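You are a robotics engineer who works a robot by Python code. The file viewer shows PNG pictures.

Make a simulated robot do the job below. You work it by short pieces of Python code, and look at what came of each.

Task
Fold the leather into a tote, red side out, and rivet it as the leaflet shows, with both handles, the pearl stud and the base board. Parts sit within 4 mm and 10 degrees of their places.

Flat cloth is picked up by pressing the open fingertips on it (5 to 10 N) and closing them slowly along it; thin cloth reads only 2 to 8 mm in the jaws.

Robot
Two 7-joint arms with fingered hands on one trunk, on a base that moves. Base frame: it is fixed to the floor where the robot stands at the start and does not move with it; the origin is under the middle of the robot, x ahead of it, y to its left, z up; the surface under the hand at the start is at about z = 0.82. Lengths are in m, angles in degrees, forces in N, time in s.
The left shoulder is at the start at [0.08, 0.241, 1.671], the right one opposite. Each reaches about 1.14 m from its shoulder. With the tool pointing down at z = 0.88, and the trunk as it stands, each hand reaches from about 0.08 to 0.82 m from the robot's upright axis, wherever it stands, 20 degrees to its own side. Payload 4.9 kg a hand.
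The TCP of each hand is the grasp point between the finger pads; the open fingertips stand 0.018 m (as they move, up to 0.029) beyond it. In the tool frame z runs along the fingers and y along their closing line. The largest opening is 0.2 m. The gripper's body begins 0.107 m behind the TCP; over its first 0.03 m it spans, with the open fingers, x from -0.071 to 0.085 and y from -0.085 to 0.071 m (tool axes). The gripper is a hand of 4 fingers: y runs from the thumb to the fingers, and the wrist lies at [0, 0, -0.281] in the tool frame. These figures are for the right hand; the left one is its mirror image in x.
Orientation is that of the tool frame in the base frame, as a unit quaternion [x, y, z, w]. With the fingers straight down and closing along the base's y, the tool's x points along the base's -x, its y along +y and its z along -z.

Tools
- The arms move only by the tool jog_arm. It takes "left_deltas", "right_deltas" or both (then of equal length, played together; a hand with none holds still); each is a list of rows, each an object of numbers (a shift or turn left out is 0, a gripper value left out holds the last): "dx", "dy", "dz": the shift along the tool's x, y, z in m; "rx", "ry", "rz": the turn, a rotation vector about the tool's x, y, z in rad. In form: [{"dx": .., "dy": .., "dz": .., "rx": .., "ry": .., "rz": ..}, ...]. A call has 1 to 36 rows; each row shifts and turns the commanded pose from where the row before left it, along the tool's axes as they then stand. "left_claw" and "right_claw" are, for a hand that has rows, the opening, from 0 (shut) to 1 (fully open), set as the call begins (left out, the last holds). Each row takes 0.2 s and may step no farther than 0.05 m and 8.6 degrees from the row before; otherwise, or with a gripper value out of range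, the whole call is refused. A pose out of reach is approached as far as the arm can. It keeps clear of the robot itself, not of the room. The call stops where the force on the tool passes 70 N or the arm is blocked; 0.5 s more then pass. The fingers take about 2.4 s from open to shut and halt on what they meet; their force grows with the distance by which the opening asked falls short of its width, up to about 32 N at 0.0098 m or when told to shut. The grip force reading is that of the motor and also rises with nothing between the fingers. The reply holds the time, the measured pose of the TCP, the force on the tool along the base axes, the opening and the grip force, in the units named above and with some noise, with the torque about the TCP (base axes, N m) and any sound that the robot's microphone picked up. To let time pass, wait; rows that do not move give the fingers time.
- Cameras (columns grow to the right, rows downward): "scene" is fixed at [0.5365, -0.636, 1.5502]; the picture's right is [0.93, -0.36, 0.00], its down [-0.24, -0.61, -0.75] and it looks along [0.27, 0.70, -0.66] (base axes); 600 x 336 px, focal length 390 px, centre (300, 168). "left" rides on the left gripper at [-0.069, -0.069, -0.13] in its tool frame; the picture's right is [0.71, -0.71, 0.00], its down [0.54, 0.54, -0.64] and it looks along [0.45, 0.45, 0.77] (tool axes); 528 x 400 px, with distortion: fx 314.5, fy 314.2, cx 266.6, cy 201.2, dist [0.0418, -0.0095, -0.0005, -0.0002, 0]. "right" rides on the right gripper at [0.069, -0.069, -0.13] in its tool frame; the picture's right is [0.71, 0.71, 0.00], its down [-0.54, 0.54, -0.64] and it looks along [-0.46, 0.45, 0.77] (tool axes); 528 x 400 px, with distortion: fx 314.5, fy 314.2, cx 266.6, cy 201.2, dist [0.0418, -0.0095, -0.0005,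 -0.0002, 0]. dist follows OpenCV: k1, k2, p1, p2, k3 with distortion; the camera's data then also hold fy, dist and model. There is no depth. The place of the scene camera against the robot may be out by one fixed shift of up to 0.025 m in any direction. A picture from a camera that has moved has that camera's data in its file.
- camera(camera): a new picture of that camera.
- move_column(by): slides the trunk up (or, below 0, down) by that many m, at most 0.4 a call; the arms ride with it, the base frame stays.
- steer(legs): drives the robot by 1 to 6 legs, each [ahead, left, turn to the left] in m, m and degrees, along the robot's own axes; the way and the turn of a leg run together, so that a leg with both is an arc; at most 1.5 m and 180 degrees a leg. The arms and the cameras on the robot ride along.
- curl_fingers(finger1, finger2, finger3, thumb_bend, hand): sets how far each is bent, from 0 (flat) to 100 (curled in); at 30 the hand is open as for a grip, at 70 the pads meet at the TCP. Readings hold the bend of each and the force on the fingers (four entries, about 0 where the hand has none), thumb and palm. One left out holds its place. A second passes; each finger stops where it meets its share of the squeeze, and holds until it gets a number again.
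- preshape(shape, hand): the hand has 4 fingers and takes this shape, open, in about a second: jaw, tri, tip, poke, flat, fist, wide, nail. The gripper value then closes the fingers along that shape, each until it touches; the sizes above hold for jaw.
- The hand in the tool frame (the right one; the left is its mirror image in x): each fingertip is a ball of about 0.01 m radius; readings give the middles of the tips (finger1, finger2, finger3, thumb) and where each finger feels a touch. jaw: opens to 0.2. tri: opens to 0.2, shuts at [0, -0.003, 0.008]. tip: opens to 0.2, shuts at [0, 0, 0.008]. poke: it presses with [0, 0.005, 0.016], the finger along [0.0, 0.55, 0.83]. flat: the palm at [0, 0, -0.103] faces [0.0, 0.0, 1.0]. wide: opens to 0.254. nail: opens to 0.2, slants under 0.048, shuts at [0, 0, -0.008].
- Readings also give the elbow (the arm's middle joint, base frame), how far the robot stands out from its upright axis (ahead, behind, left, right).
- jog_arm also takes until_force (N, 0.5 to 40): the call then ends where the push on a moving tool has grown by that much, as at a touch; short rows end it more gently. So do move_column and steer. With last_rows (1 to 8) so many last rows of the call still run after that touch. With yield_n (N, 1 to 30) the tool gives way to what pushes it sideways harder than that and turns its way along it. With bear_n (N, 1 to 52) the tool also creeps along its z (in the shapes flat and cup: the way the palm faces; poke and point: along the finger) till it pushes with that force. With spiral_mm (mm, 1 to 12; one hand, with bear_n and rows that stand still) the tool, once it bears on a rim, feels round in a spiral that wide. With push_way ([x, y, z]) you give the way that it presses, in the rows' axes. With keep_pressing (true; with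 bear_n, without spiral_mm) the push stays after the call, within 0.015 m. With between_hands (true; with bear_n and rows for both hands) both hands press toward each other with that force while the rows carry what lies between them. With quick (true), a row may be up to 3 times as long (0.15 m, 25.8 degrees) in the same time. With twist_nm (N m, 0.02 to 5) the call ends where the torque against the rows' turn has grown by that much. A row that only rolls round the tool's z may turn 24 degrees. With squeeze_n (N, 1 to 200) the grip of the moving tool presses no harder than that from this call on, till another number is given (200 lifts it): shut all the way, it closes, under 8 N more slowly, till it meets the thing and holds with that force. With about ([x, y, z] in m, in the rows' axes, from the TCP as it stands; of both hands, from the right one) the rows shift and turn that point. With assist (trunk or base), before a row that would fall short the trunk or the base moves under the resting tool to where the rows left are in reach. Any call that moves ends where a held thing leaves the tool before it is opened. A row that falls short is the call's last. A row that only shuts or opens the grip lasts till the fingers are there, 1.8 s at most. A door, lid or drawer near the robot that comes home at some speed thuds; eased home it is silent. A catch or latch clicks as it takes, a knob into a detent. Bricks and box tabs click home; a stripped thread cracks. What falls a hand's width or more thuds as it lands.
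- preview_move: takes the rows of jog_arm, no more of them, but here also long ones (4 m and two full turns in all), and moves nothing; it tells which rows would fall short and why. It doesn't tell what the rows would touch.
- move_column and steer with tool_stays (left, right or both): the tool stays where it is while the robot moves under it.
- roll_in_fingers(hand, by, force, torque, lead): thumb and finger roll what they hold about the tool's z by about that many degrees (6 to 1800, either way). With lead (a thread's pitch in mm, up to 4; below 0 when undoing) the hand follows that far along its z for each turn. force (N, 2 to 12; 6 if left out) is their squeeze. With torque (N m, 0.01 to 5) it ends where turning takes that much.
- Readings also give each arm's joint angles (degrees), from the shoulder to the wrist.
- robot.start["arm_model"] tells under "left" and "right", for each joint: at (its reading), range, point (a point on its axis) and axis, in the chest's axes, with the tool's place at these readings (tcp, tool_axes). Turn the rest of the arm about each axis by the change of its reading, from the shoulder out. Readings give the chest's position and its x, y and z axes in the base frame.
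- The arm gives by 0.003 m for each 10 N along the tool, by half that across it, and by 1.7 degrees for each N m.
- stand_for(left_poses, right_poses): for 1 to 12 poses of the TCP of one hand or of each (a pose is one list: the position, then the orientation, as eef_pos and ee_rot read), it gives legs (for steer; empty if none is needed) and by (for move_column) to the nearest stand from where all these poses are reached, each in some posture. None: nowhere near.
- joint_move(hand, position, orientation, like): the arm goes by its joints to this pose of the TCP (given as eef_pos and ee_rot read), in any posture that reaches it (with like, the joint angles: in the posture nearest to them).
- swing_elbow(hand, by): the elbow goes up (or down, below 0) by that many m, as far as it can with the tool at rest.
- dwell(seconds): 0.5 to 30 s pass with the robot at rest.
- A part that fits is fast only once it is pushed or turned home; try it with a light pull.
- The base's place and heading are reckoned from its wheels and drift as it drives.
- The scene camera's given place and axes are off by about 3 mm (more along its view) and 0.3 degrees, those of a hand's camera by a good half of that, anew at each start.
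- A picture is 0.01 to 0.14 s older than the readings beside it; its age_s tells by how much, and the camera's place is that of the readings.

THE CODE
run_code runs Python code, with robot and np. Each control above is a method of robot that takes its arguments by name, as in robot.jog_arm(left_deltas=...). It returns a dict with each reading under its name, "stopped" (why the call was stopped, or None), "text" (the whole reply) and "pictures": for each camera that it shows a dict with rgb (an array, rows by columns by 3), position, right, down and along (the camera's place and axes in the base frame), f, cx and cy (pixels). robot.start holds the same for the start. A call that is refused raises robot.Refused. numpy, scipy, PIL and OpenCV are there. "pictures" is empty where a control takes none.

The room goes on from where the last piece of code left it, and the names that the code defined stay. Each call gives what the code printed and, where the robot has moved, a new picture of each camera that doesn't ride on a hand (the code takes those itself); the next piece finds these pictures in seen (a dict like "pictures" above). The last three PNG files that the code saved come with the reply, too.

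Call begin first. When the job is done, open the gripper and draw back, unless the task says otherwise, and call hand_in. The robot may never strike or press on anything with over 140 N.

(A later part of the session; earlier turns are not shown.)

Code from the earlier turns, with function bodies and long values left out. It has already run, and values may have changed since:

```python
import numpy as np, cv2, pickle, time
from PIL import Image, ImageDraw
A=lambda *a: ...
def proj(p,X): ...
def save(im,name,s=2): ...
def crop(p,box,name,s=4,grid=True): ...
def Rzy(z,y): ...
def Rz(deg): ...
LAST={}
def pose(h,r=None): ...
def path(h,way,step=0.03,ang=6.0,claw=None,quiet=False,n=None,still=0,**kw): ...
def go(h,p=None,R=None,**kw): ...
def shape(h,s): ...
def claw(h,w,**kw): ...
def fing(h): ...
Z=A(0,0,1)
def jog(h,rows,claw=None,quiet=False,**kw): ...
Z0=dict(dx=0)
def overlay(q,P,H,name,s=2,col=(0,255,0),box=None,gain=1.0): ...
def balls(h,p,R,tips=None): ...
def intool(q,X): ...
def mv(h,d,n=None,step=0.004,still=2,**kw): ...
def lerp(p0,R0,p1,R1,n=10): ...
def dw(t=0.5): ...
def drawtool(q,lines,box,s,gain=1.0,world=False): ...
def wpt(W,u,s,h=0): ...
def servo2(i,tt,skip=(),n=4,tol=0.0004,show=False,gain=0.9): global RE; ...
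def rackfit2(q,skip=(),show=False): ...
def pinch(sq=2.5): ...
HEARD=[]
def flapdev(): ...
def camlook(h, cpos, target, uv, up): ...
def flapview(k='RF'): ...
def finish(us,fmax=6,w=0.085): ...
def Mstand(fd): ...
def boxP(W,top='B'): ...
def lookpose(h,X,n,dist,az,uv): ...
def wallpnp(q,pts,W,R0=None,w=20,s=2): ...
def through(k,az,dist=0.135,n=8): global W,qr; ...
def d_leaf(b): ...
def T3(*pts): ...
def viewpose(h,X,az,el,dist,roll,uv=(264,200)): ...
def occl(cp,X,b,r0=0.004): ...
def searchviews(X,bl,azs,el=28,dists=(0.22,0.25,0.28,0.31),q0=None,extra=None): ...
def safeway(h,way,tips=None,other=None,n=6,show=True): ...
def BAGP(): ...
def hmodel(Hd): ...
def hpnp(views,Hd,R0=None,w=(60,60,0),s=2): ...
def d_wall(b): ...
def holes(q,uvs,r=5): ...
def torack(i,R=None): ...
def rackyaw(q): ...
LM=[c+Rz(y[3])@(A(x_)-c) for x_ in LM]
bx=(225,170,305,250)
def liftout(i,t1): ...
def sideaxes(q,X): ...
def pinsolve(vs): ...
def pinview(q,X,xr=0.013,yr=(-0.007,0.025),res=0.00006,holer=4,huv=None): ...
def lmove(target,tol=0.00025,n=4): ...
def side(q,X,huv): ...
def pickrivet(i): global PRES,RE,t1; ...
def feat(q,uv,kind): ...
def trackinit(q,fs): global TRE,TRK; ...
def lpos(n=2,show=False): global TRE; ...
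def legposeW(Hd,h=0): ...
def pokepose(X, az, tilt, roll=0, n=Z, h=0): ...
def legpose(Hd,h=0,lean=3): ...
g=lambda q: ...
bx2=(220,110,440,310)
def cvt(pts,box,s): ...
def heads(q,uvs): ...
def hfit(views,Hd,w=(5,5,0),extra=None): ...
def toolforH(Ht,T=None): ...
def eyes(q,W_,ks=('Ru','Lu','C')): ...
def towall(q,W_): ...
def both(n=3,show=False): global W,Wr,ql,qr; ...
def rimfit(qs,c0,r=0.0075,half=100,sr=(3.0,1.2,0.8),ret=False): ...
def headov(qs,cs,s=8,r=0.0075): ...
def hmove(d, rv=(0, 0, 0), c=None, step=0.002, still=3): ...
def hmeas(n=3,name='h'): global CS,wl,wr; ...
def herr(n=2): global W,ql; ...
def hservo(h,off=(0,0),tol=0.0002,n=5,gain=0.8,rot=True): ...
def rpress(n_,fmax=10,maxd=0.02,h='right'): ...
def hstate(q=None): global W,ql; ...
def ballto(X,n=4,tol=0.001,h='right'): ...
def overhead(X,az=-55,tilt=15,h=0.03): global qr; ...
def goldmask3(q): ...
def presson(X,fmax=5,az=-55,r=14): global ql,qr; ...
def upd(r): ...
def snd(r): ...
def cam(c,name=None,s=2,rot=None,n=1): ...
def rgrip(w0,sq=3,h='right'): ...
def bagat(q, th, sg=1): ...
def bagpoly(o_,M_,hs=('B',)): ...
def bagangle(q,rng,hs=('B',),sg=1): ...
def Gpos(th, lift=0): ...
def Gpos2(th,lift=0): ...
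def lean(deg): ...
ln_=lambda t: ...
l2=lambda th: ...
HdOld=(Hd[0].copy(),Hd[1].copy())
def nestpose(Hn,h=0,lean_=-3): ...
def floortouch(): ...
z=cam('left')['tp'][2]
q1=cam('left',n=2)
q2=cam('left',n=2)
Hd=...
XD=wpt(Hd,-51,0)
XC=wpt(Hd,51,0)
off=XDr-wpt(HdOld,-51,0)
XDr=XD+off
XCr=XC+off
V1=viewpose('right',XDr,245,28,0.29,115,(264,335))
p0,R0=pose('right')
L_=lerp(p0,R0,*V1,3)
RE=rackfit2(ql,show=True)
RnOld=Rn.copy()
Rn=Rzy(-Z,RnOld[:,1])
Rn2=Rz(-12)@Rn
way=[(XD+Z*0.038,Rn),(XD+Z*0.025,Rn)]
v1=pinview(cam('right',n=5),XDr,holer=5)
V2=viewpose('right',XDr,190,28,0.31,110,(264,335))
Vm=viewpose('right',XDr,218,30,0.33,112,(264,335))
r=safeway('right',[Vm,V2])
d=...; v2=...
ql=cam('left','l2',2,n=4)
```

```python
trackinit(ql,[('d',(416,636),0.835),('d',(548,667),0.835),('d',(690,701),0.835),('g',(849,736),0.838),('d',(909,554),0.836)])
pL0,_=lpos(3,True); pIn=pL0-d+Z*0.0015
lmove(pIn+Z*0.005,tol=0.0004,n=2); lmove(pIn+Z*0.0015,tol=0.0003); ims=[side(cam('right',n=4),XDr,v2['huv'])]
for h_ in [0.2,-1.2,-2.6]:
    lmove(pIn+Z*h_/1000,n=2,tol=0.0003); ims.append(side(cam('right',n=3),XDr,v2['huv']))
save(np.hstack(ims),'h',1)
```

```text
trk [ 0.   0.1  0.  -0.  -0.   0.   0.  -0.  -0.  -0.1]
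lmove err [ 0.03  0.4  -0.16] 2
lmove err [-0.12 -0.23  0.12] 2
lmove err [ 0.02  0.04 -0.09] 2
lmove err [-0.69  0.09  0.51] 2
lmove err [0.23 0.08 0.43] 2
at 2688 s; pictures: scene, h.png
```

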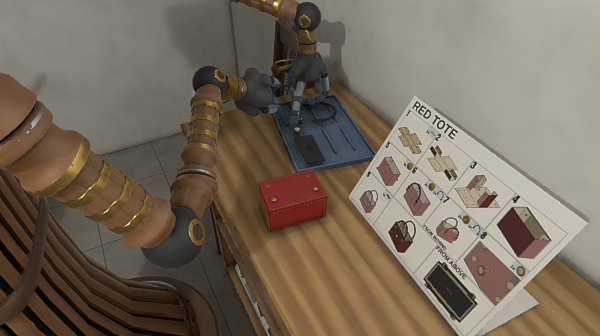

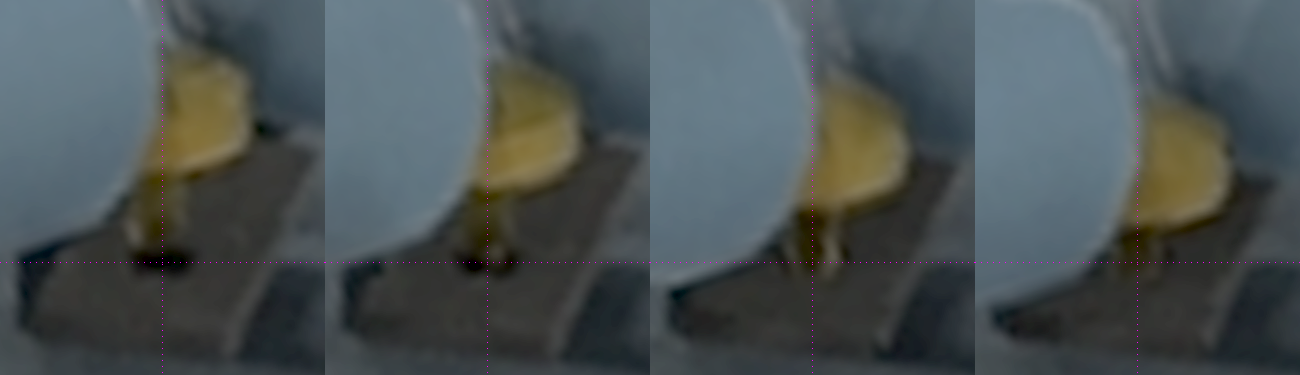

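```python
ims=[]
for h_ in [-4.3,-6,-7.5]:
    lmove(pIn+Z*h_/1000,n=1,tol=0.0003)
ims.append(side(cam('right',n=3),XDr,v2['huv'])); print(LAST['left_ft_force'],LAST['left_finger forces'])
jog('left',[Z0]*3,claw=0.105,squeeze_n=2,quiet=True); dw(0.7)
mv('left',Z*0.04,step=0.005,quiet=True); ims.append(side(cam('right',n=3),XDr,v2['huv'])); save(np.hstack(ims),'h2',1)
V1=viewpose('right',XCr,245,28,0.29,120,(264,335)); Vm=viewpose('right',XCr,215,32,0.36,115,(264,335))
p0,R0=pose('right'); way=[(p0+A(-0.03,-0.04,0.02),R0),Vm,V1]; r=safeway('right',way); assert r[0]<1 and min(r[1:])>20
path('right',way,step=0.025,ang=6,still=2)
pickrivet(7); EMPTY=list(range(8))
```

```text
lmove err [-0.46  1.19 -0.5 ] 1
lmove err [ 0.01 -0.68 -0.13] 1
lmove err [ 0.62 -0.19 -0.35] 1
[0.0, 0.7, 0.0] [0.0, 4.2, 0.1, 0.0, 4.1, 0.0]
ik,table,bag,leaf,hands [ 0. 78. 65. 49. 46.] [ 28.  44. -72.  78.  84. -55. -31.]
right t 2700.8 p [0.957  0.1952 0.9332] z [ 0.101  0.815 -0.571] y [0.471 0.466 0.749] F [-0.3, -0.2, 0.5] w 0.0001 gf 0.1 stop: None
ik,table,bag,leaf,hands [  0.  42. 180. 247.  69.] [  48.   73. -105.   89.   73.  -75.    9.]
left t 2708.9 p [0.9113 0.3456 0.8656] z [ 0.003  0.008 -1.   ] y [ 0.796 -0.606 -0.003] F [-1.1, -0.3, 0.0] w 0.0228 gf 0.1 stop: None
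[48.0, 74.0, -106.4, 90.6, 72.6, -74.6, 10.4]
[(7, 1.02)] used [7] holes [1, 2, 3, 5] [-0.6 -1.7  2.7] [ 0.4 -0.6 -0.3  0.1 -0.  -0.1  0.2 -0.6 -0.2  1.3]
servo err [-0.17  0.3   0.77] 4
[(7, 0.95)] used [7] holes [2, 3, 5] [ 0.9 -0.8  2.4] [-0.3 -0.7 -0.   0.1  0.5 -0.1 -0.3  0.8]
servo err [-0.05 -0.19  0.06] 2
left nail w 0.007 gf 2.4 bend [13.0, 73.0, 13.0, 63.0] tips [[-0.1347, 0.0001, -0.0037], [0.0002, 0.0134, -0.0066], [0.1345, -0.0004, -0.0037], [0.0005, -0.0134, -0.0078]] ff [0.0, 2.7, 0.0, 0.0, 1.5, 0.0]
[] used [] holes [0, 2, 5] [-0.7 -1.9  1.4] [-0.3 -0.   0.1 -0.4  0.2  0.5]
[1.0069 0.3466 3.575 ]
Traceback (most recent call last):
  File "code337", line 10, in <module>
    pickrivet(7); EMPTY=list(range(8))
    ~~~~~~~~~^^^
  File "code276", line 8, in pickrivet
    assert 0.007<LAST['left_gripper_width']<0.012
           ^^^^^^^^^^^^^^^^^^^^^^^^^^^^^^^^^^^^^^
AssertionError
at 2722 s; pictures: scene, h2.png
```

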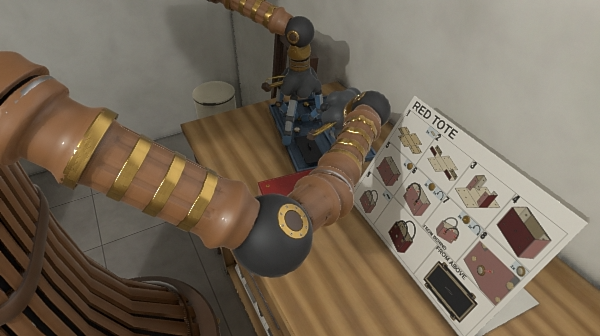

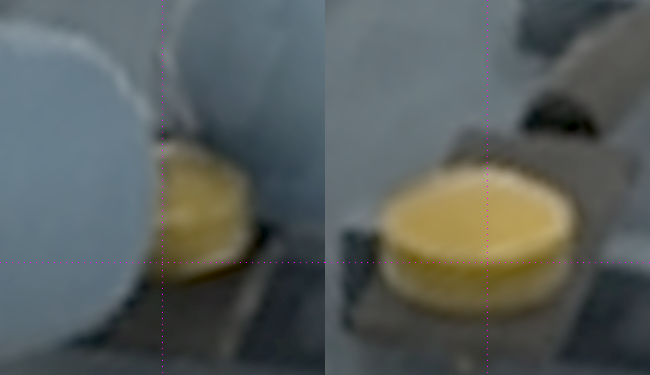

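```python
i=7; qa=cam('left',n=3); jog('left',[Z0]*3,claw=0.105,squeeze_n=2,quiet=True); dw(0.7)
q0_=servo2(i,A(0,0,0.0013),show=True); pinch(); q1=cam('left',n=3); RE=rackfit2(q1,skip=(i,),show=True); t1=intool(q1,LM[i]-Z*0.003+RE); print(t1*1000)
save(np.hstack([drawtool(q,[],bx,5,1.3) for q in (qa,q0_,q1)]),'l',1); save(q1['rgb'],'l2',2)
```

```text
[(7, 0.95)] used [7] holes [2, 3, 5, 6] [-1.6 -2.   2. ] [ 1.  -0.8 -0.1 -0.8 -0.4  0.2 -0.4  0.9 -0.   0.7]
servo err [0.21 0.2  0.06] 2
left nail w 0.0065 gf 2.5 bend [12.0, 73.0, 14.0, 63.0] tips [[-0.1366, -0.0004, -0.0042], [-0.0003, 0.015, -0.0066], [0.1333, 0.0002, -0.0045], [0.0003, -0.0133, -0.0068]] ff [0.0, 3.9, 0.0, 0.0, 3.3, 0.0]
[] used [] holes [0, 2, 5, 6] [ 0.2 -1.7  1. ] [-0.6  0.   0.1 -0.8  0.4  0.4  0.2  0.6]
[1.0125 0.8404 2.5128]
at 2730 s; pictures: scene, l.png, l2.png
```

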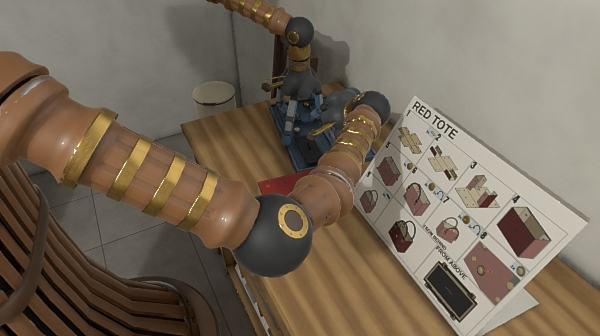

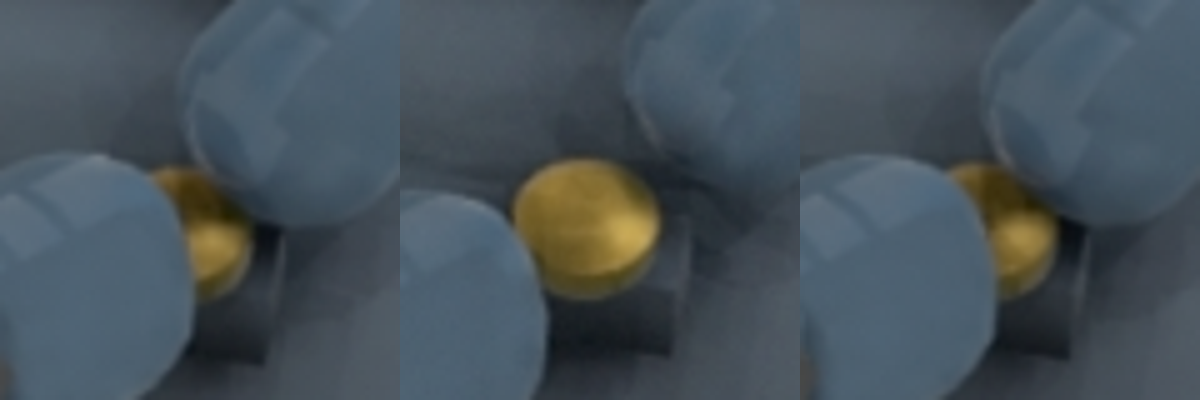

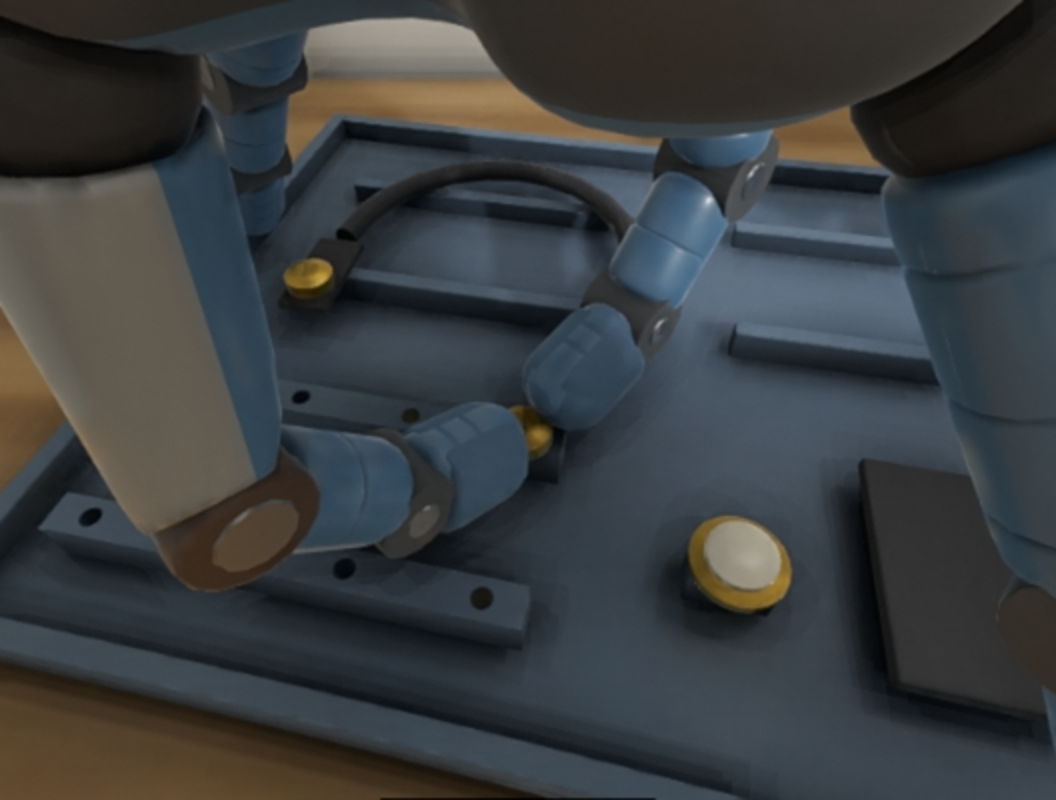

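```python
import inspect
qa,qb=liftout(7,t1); PRES=[]; EMPTY=list(range(8))
qr=cam('right',n=2)
save(np.hstack([qb['rgb'],qr['rgb']]),'h',1.5)
print(pose('left'),Rn2,LAST['left_finger forces'])
```

```text
servo err [0.79 0.07 0.48] 2
servo err [-0.08 -0.09 -0.04] 2
servo err [-0.94 -0.64  0.1 ] 2
left nail w 0.0068 gf 2.9 bend [12.0, 73.0, 14.0, 63.0] tips [[-0.1366, -0.0004, -0.0042], [-0.0001, 0.0139, -0.0076], [0.1333, 0.0002, -0.0045], [-0.0011, -0.0148, -0.008]] ff [0.0, 1.9, 0.0, 0.0, 2.0, 0.0]
left fingers w 0.1224 gf 4.9 bend [12.0, 73.0, 0.0, 63.0] tips [[-0.1367, 0.0011, -0.0081], [-0.0001, 0.0139, -0.0076], [0.1401, 0.0012, -0.0098], [-0.0003, -0.0133, -0.0083]] ff [0.1, 4.9, 0.0, 0.1, 5.1, 0.0]
(array([0.9102, 0.3448, 0.8747]), array([[ 0.6057,  0.7957,  0.0027],
       [ 0.7957, -0.6057,  0.008 ],
       [ 0.008 , -0.0027, -1.    ]])) [[ 0.7574  0.6529  0.    ]
 [ 0.6529 -0.7574  0.    ]
 [ 0.      0.     -1.    ]] [0.1, 4.9, 0.0, 0.1, 5.1, 0.0]
at 2750 s; pictures: scene, h.png
```

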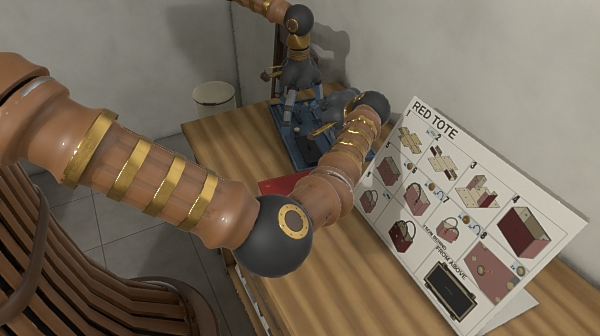

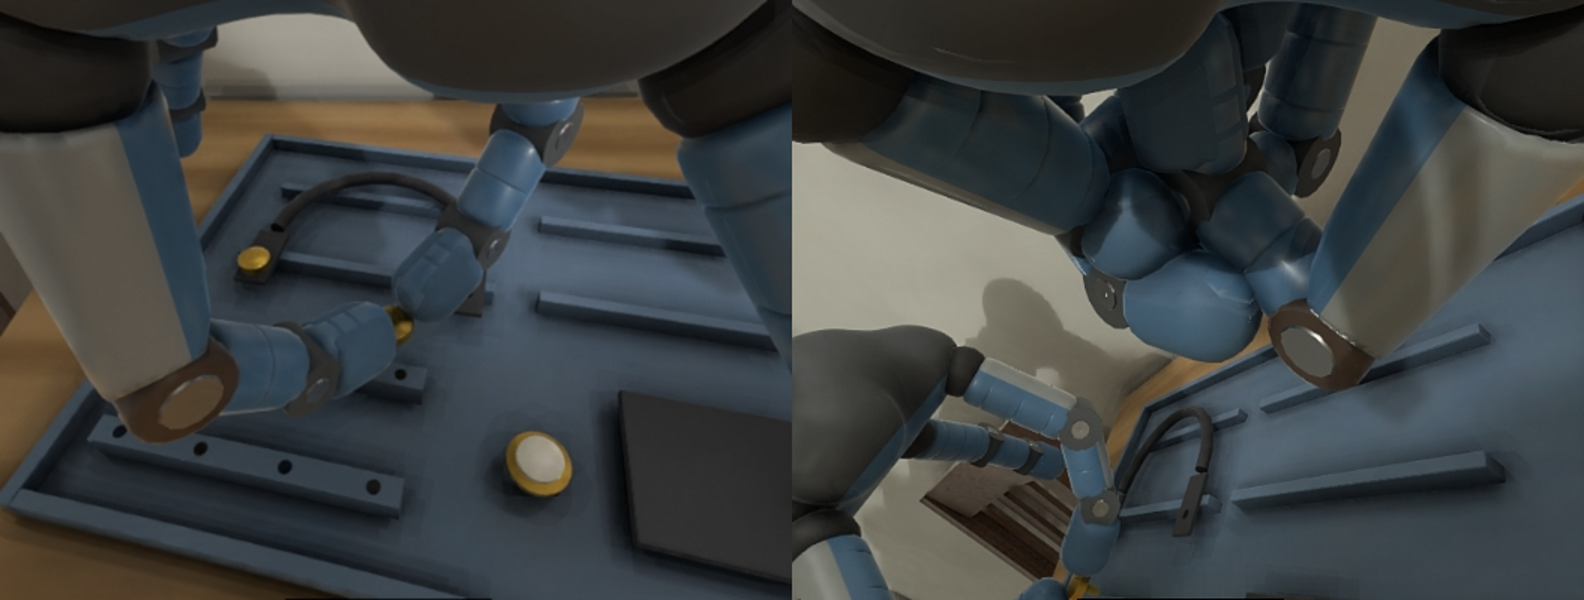

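```python
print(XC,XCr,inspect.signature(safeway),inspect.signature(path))
way=[(XC+Z*0.04,Rn2),(XC+Z*0.025,Rn2)]
r=safeway('left',way,n=3,show=True); print(r)
```

```text
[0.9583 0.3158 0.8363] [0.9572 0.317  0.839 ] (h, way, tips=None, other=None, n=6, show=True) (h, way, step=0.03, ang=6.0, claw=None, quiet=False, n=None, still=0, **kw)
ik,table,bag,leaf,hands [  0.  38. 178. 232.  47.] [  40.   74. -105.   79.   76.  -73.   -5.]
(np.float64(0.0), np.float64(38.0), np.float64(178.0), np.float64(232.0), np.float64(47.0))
at 2750 s; pictures: none, as the robot has not moved
```

```python
path('left',way,step=0.01,ang=4,still=3,quiet=True); fing('left')
dw(0.5)
qr=cam('right',n=5); ql=cam('left',n=3)
v1=pinview(qr,XCr,holer=5); print(v1['dx'],v1['dy'],v1['huv'])
save(np.hstack([qr['rgb'],ql['rgb']]),'h',1.5); save(v1['im'],'p',1)
```

```text
left fingers w 0.1224 gf 5.1 bend [12.0, 73.0, 0.0, 63.0] tips [[-0.1367, 0.0011, -0.0081], [-0.0001, 0.0139, -0.0076], [0.1401, 0.0012, -0.0098], [-0.0003, -0.0133, -0.0083]] ff [0.0, 5.0, 0.0, 0.0, 5.0, 0.0]
0.003908106201379486 0.00762 [261.4438 342.6686]
at 2753 s; pictures: scene, h.png, p.png
```

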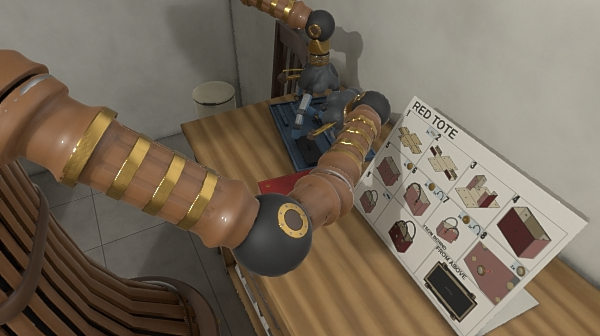

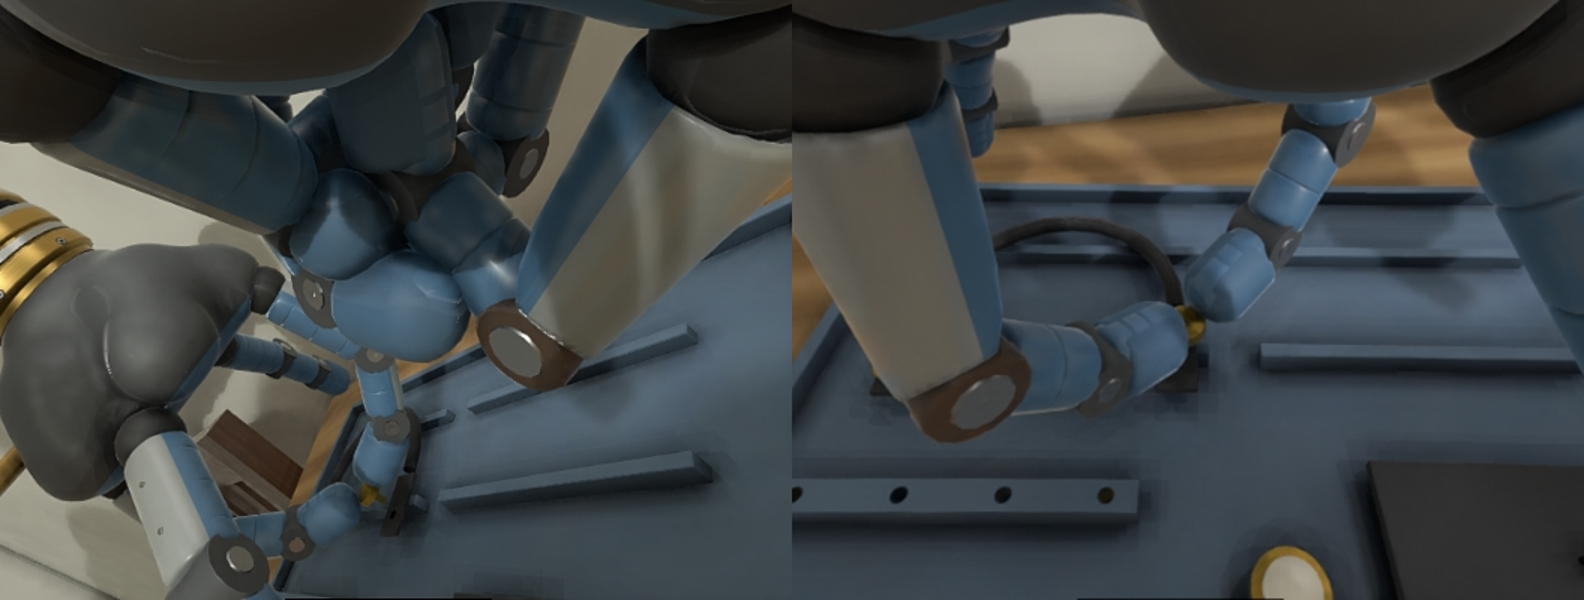

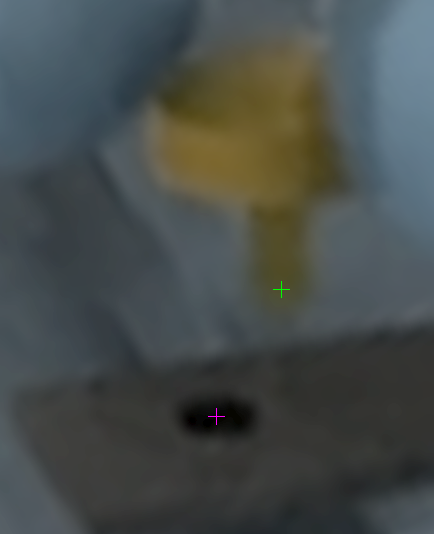

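```python
Vm=viewpose('right',XCr,216,30,0.35,114,(264,335)); V2=viewpose('right',XCr,188,28,0.32,110,(264,335))
print(Vm[0],V2[0]); r=safeway('right',[Vm,V2],n=4,show=True); print(r)
```

```text
[0.8588 0.1823 0.9594] [0.8278 0.2456 0.9365]
ik,table,bag,leaf,hands [ 0. 86. 63. 64. 46.] [ 37.   6. -84. 112. -17. -59.  59.]
(np.float64(0.0), np.float64(86.0), np.float64(63.0), np.float64(64.0), np.float64(46.0))
at 2753 s; pictures: none, as the robot has not moved
```

```python
path('right',[Vm,V2],step=0.015,ang=5,still=3,quiet=True); dw(0.6)
qr=cam('right',n=5); ql=cam('left',n=3)
v2=pinview(qr,XCr,holer=5); print(v2['dx'],v2['dy'],v2['huv'])
d=pinsolve([v1,v2])
save(np.hstack([v1['im'],v2['im']]),'p',1); save(qr['rgb'],'r',1.5); save(ql['rgb'],'h',2)
```

```text
0.004272328762462147 0.009300000000000001 [266.6873 333.6248]
tip-hole mm [ 2.45 -3.92  9.8 ] res [-0.07 -0.25 -0.07  0.25]
at 2758 s; pictures: scene, p.png, r.png, h.png
```

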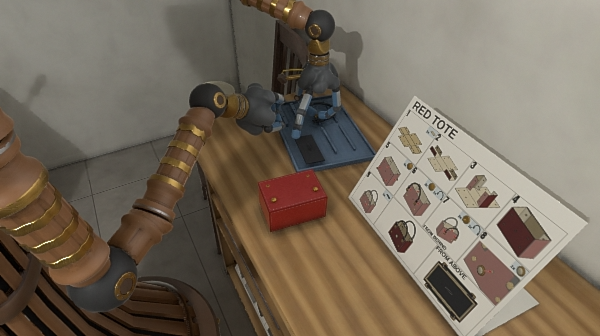

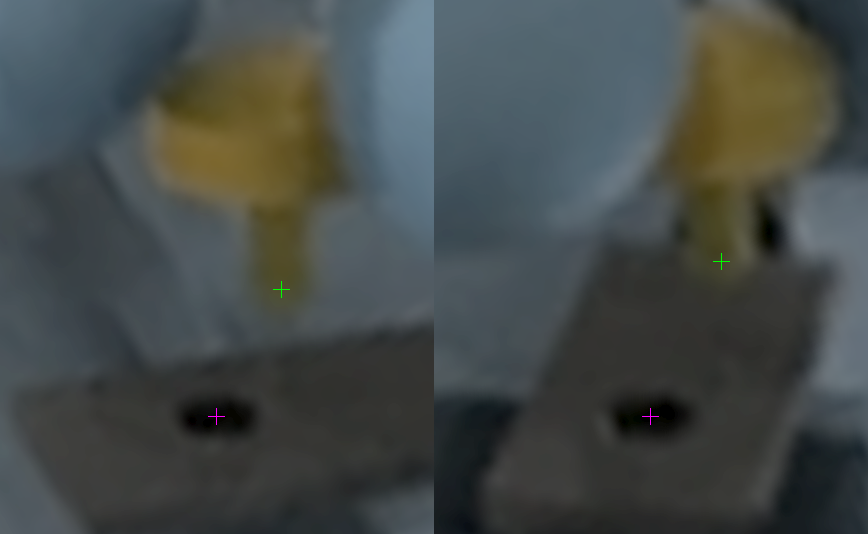

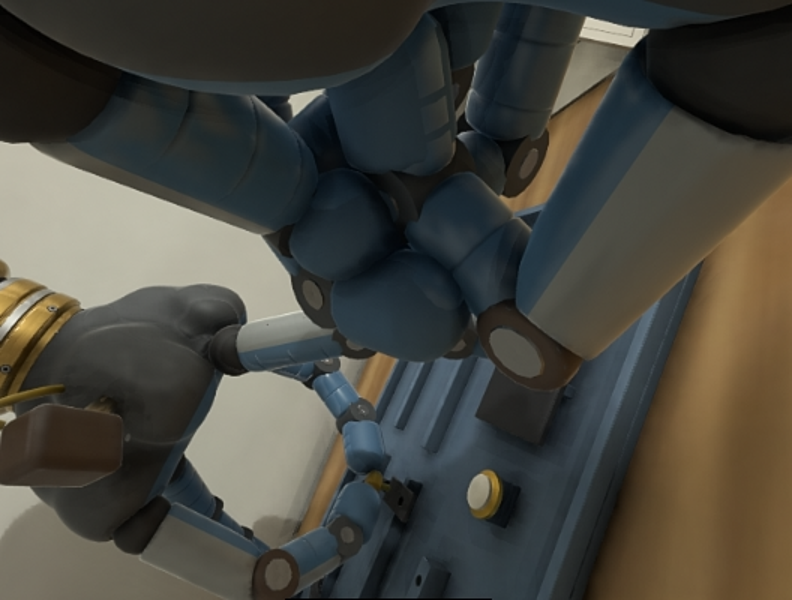

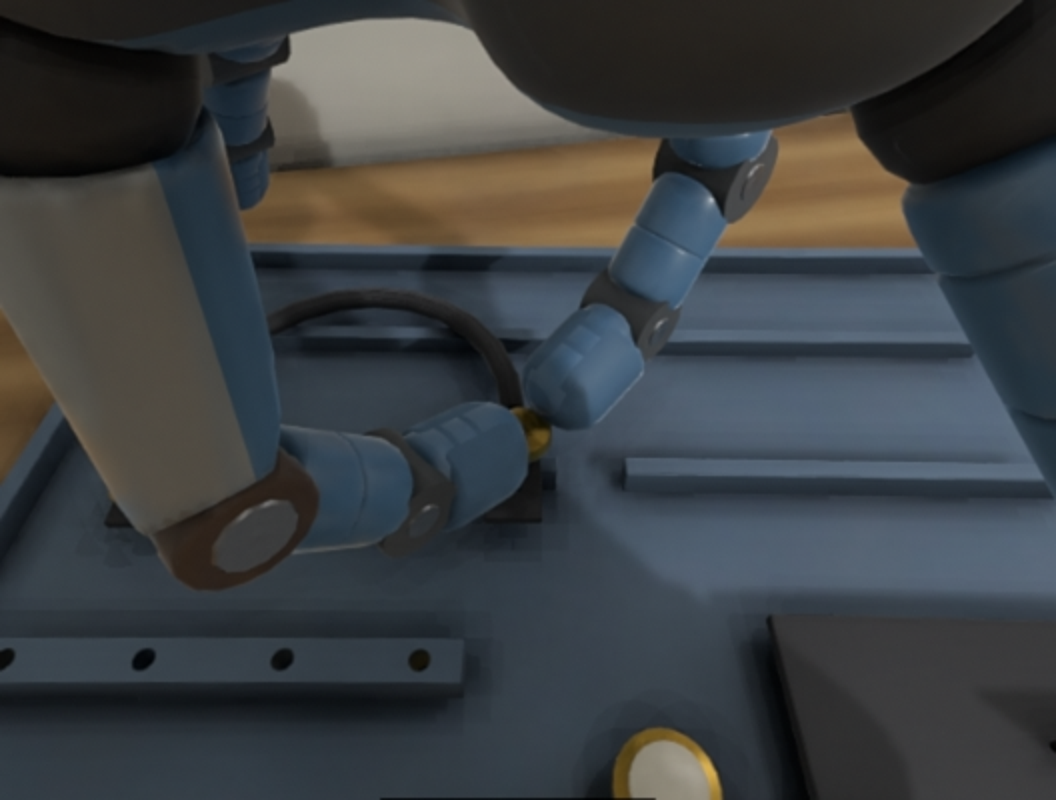

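```python
trackinit(ql,[('d',(143,660),0.835),('d',(282,659),0.835),('d',(420,660),0.835)]); print(TRK)
pL0,_=lpos(3,True); pIn=pL0-d+Z*0.0015
ims=[]
for h in (5,1.5):
    lmove(pIn+Z*h/1000); ims.append(side(cam('right',n=3),XCr,v2['huv']))
save(np.hstack(ims),'p',1.2); print(LAST['left_ft_force'])
```

```text
[('d', array([0.9172, 0.4065, 0.835 ])), ('d', array([0.9144, 0.3742, 0.835 ])), ('d', array([0.9116, 0.3421, 0.835 ]))]
trk [-0.   0.   0.   0.  -0.  -0.1]
lmove err [-0.46  0.03  0.58] 4
lmove err [ 0.3   0.18 -0.37] 4
[-0.2, 0.8, -0.2]
at 2769 s; pictures: scene, p.png
```

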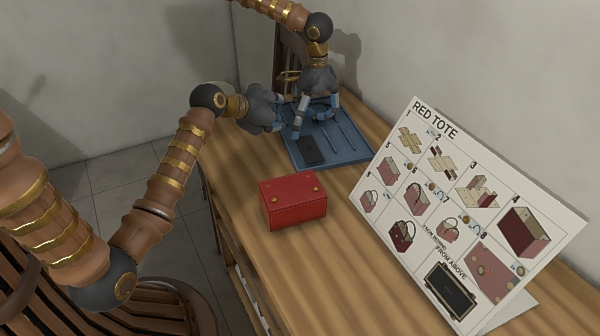

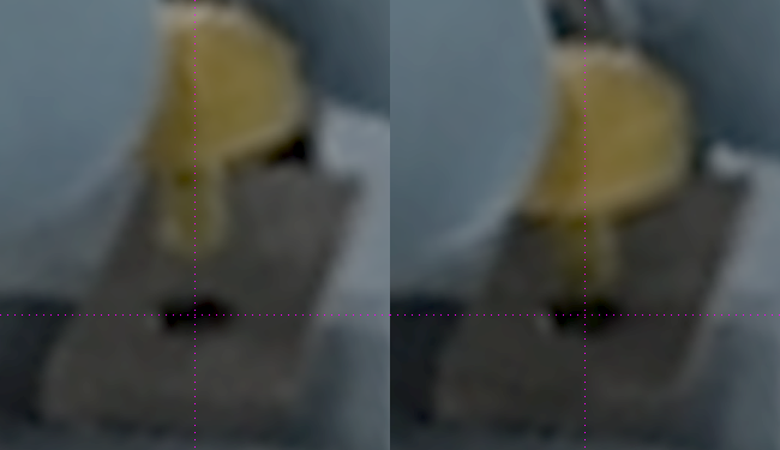

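```python
ims=[]
for h in (0.2,-1.2,-2.6,-4.3):
    lmove(pIn+Z*h/1000,n=3); ims.append(side(cam('right',n=3),XCr,v2['huv'])); print(LAST['left_ft_force'],LAST['left_finger forces'])
save(np.hstack(ims),'p',1.1)
```

```text
lmove err [-0.15 -0.06 -0.35] 2
[0.1, 0.5, -0.1] [0.0, 5.0, 0.0, 0.0, 5.0, 0.0]
lmove err [-0.62 -0.13 -0.53] 3
[-0.2, -0.3, -0.2] [0.1, 5.0, 0.0, 0.0, 5.1, 0.0]
lmove err [ 1.08  0.54 -0.25] 3
[0.4, -0.4, 0.0] [0.1, 5.1, 0.0, 0.0, 4.9, 0.0]
lmove err [-0.1  -0.28 -0.18] 3
[0.0, 0.0, -0.7] [0.0, 5.0, 0.1, 0.0, 5.0, 0.0]
at 2783 s; pictures: scene, p.png
```

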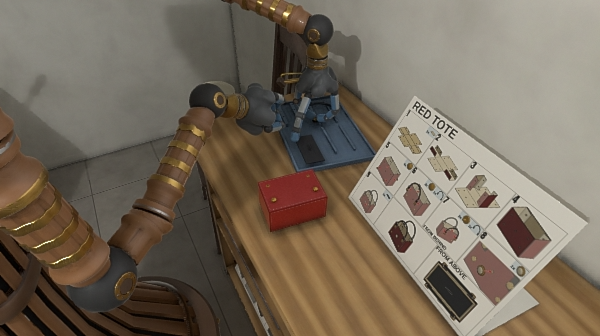

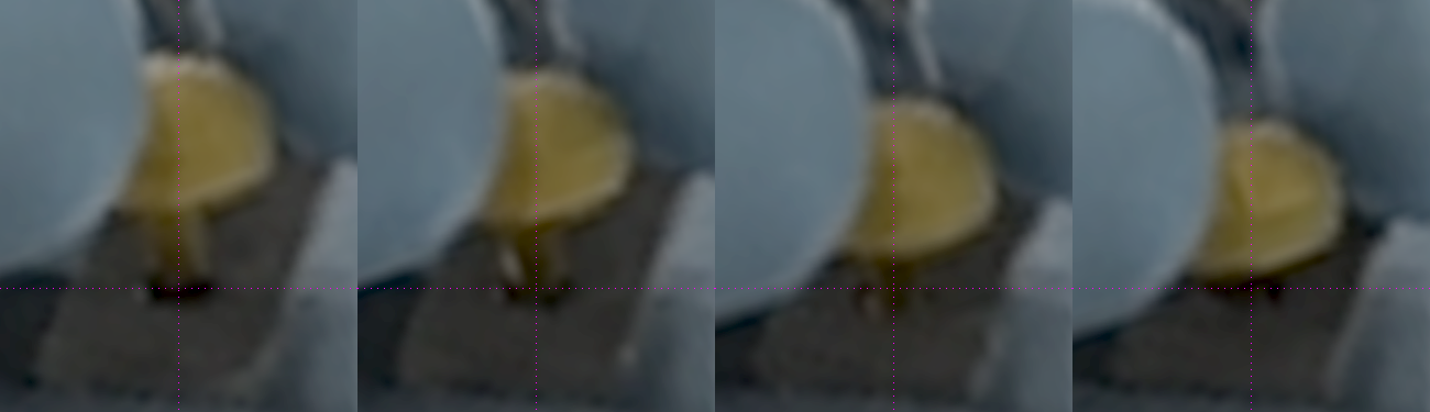

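```python
qr=cam('right',n=5); ql=cam('left',n=2); q0=v2['q']
print(qr['position']-q0['position'],proj(qr,XCr),proj(q0,XCr))
bb=(215,280,325,390)
save(np.hstack([crop(q0,bb,6,1.5) if False else np.array(Image.fromarray(q0['rgb']).crop(bb).resize((660,660),Image.BICUBIC)),np.array(Image.fromarray(qr['rgb']).crop(bb).resize((660,660),Image.BICUBIC))]),'p',1)
save(ql['rgb'],'h',2)
```

```text
[ 0. -0.  0.] [267.5184 332.1016] [267.496  332.0767]
at 2783 s; pictures: p.png, h.png
```

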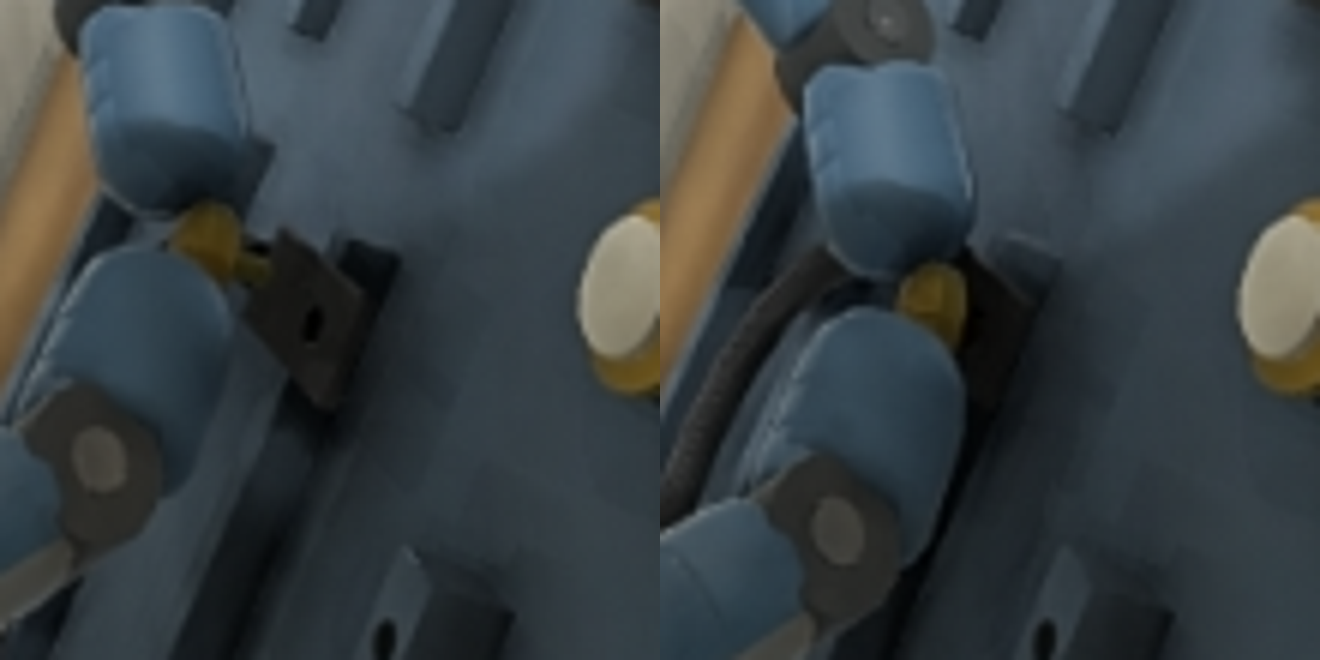

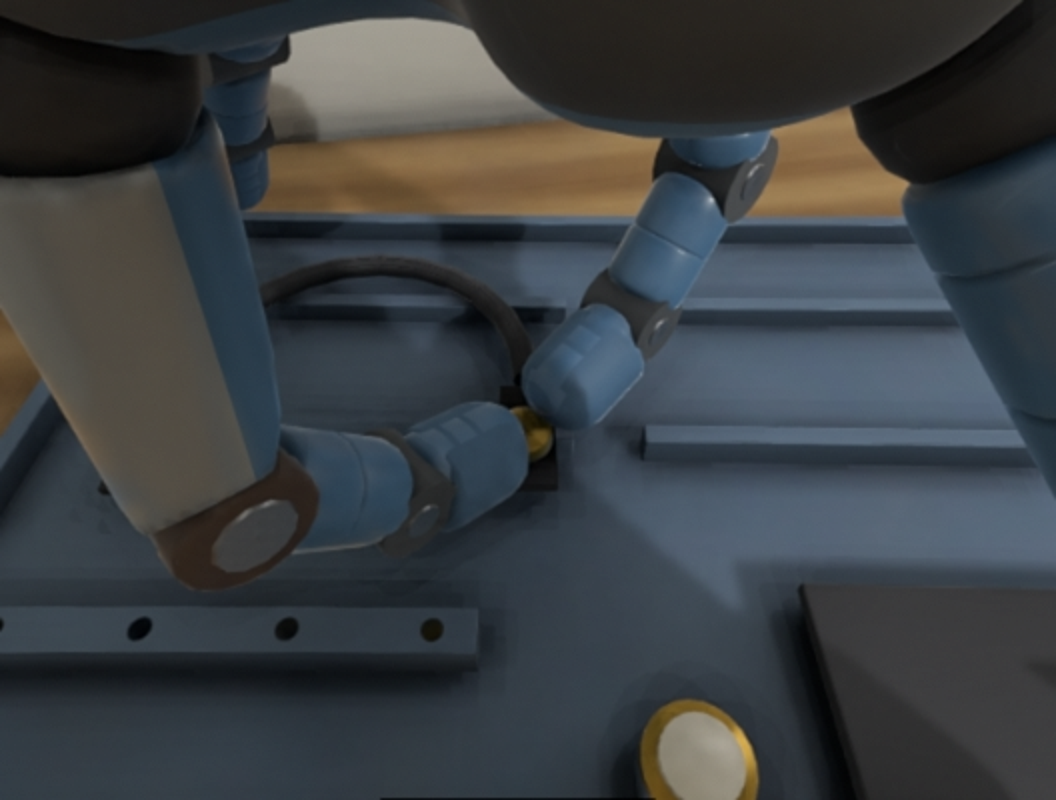

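```python
ims=[]
for h in (-6,-7.5):
    lmove(pIn+Z*h/1000,n=2); ims.append(side(cam('right',n=3),XCr,v2['huv'])); print(LAST['left_ft_force'],LAST['left_finger forces'])
save(np.hstack(ims),'p',1.1)
```

```text
lmove err [-0.11 -0.09 -0.09] 2
[-0.4, -0.6, 0.7] [0.0, 5.0, 0.0, 0.0, 5.1, 0.1]
lmove err [-0.56  0.49  0.69] 2
[0.8, -0.3, -1.0] [0.0, 5.0, 0.0, 0.0, 4.9, 0.0]
at 2789 s; pictures: scene, p.png
```

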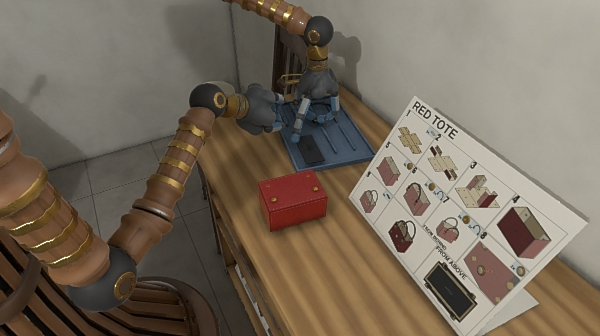

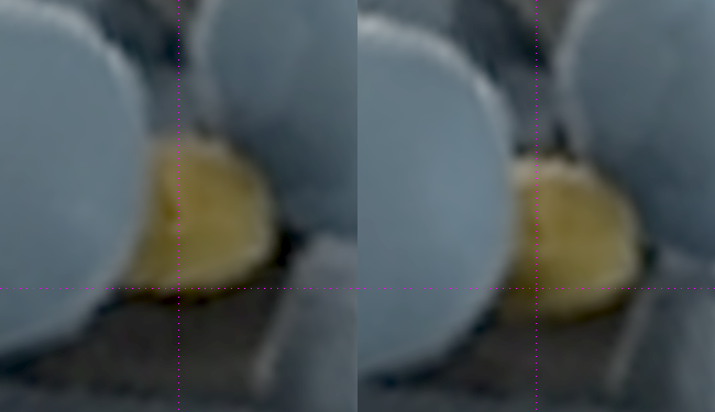

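```python
jog('left',[Z0]*8,claw=0.105,squeeze_n=2,quiet=True); dw(0.8); fing('left')
i1=side(cam('right',n=3),XCr,v2['huv'])
mv('left',Z*0.008,step=0.002,quiet=True); mv('left',Z*0.035,step=0.007,quiet=True)
qr=cam('right',n=3); ql=cam('left',n=3)
save(np.hstack([i1,side(qr,XCr,v2['huv'])]),'p',1.1); save(np.hstack([qr['rgb'],ql['rgb']]),'h',1.5); print(HEARD[-3:])
```

```text
left nail w 0.0195 gf 0.0 bend [0.0, 71.0, 0.0, 61.0] tips [[-0.1462, 0.0, -0.0127], [0.0, 0.0198, -0.0075], [0.1455, 0.0002, -0.0128], [-0.0003, -0.0201, -0.008]] ff [0.0, 0.0, 0.0, 0.1, 0.0, 0.1]
[(2340.9, 'heard: pop'), (2377.7, 'heard: snap'), (2417.3, 'heard: snap')]
at 2796 s; pictures: scene, p.png, h.png
```

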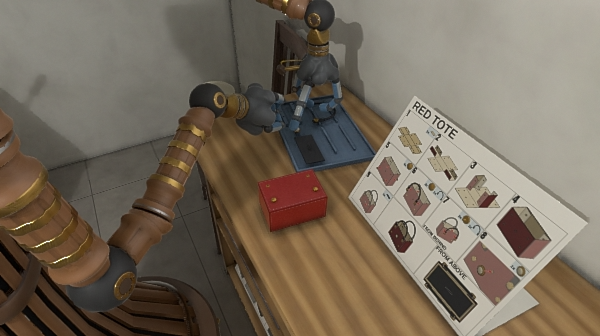

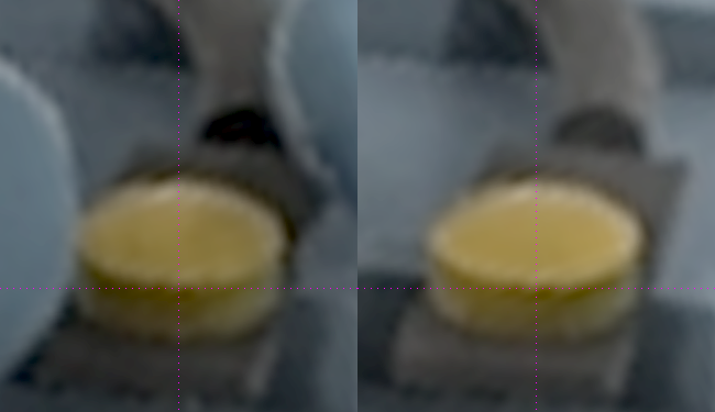

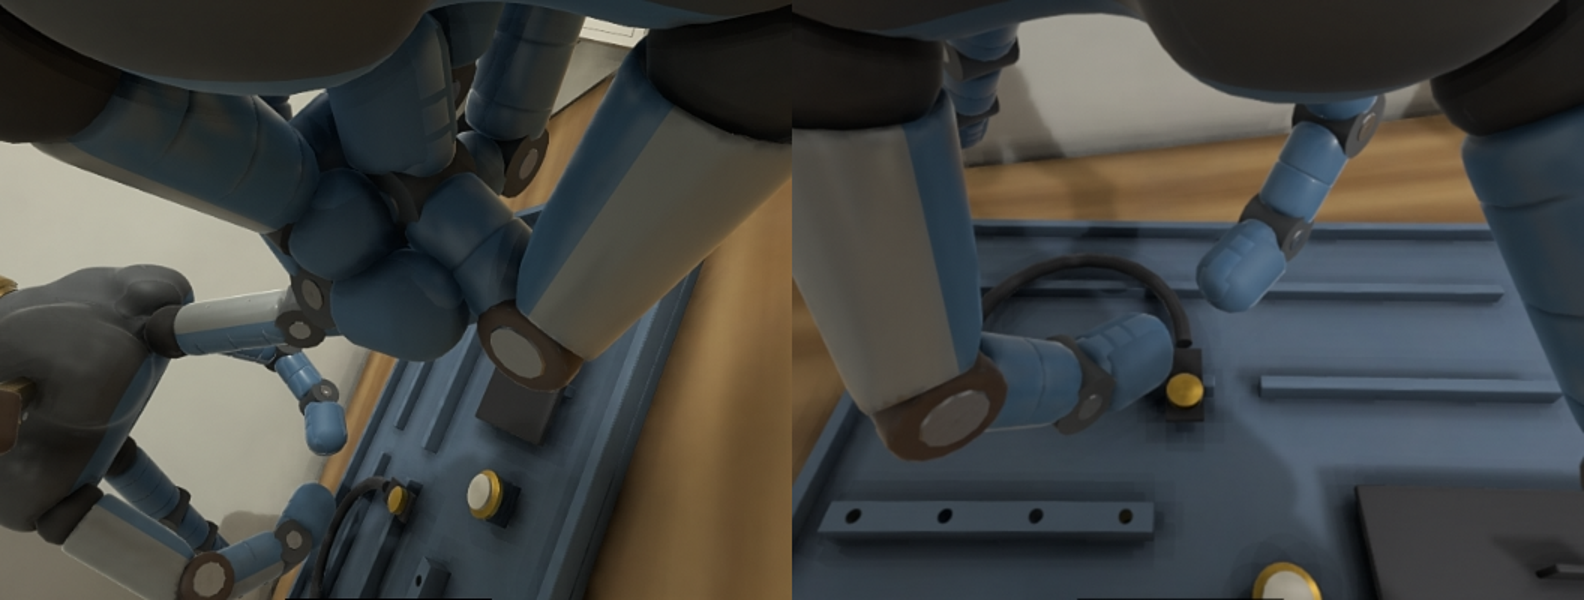

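```python
import linecache
ks=sorted([k for k in linecache.cache if str(k).startswith('code')],key=lambda k:int(k[4:])); print(ks[0],ks[-1],len(ks))
hit=[k for k in ks if 'nestpose' in ''.join(linecache.getlines(k))]; print(hit)
hit=[k for k in ks if 'hservo' in ''.join(linecache.getlines(k))]; print(hit)
```

```text
code0 code354 355
['code328', 'code329', 'code341', 'code354']
['code301', 'code302', 'code303', 'code342', 'code354']
at 2796 s; pictures: none, as the robot has not moved
```

```python
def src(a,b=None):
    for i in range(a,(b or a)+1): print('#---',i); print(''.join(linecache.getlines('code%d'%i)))
hit=[k for k in ks if 'floortouch' in ''.join(linecache.getlines(k))]; print(hit)
hit=[k for k in ks if 'toolforH' in ''.join(linecache.getlines(k))]; print(hit)
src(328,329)
```

```text
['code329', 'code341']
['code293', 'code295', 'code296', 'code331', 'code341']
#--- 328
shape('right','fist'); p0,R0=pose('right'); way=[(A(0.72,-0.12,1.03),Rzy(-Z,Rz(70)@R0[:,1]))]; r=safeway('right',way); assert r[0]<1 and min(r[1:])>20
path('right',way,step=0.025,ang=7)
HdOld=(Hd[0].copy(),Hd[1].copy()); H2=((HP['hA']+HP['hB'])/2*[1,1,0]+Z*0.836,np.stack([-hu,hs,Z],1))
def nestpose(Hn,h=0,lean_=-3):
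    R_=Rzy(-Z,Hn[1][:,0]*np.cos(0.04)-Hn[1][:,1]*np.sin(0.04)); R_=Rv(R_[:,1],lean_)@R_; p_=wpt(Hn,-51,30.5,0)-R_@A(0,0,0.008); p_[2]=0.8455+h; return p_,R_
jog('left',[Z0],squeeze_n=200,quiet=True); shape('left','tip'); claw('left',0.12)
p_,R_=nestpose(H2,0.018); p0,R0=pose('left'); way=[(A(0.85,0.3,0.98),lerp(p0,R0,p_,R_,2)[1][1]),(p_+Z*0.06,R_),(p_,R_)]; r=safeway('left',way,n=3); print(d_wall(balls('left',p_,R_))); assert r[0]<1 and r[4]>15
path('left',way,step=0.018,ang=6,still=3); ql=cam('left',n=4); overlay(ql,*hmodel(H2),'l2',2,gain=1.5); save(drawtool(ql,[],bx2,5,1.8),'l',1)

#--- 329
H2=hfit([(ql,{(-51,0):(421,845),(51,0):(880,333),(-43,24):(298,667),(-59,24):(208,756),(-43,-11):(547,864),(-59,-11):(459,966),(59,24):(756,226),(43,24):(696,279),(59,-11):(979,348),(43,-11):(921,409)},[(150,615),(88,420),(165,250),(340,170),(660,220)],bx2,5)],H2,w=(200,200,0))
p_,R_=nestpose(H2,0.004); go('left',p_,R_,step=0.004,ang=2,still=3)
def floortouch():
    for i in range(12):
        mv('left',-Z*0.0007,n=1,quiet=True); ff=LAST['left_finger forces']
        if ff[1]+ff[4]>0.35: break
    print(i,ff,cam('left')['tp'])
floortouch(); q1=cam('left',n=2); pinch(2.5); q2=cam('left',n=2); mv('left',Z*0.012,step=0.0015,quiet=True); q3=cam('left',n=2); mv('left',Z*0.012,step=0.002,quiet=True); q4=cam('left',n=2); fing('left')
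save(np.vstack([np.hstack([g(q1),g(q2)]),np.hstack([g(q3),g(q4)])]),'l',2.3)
at 2796 s; pictures: none, as the robot has not moved
```

```python
mv('left',Z*0.02,step=0.007,quiet=True)
jog('left',[Z0],squeeze_n=200,quiet=True); shape('left','tip'); claw('left',0.12)
p_,R_=nestpose(Hd,0.018); way=[(p_+Z*0.04,R_),(p_,R_)]; r=safeway('left',way,n=3); print(d_wall(balls('left',p_,R_)),p_); assert r[0]<1 and r[4]>15
path('left',way,step=0.015,ang=5,still=3); ql=cam('left',n=4); overlay(ql,*hmodel(Hd),'l2',2,gain=1.5); save(drawtool(ql,[],bx2,5,1.8),'l',1); print(bx2)
```

```text
ik,table,bag,leaf,hands [  0.  27. 244. 282.  54.] [  40.   75. -105.   65.   84.  -74.  -68.]
17 [0.9965 0.4153 0.8635]
left t 2806.6 p [0.9965 0.4161 0.8624] z [-0.052  0.009 -0.999] y [-0.116 -0.993 -0.003] F [-0.2, 0.3, -0.2] w 0.0234 gf 0.1 stop: None
(220, 110, 440, 310)
at 2807 s; pictures: scene, l2.png, l.png
```

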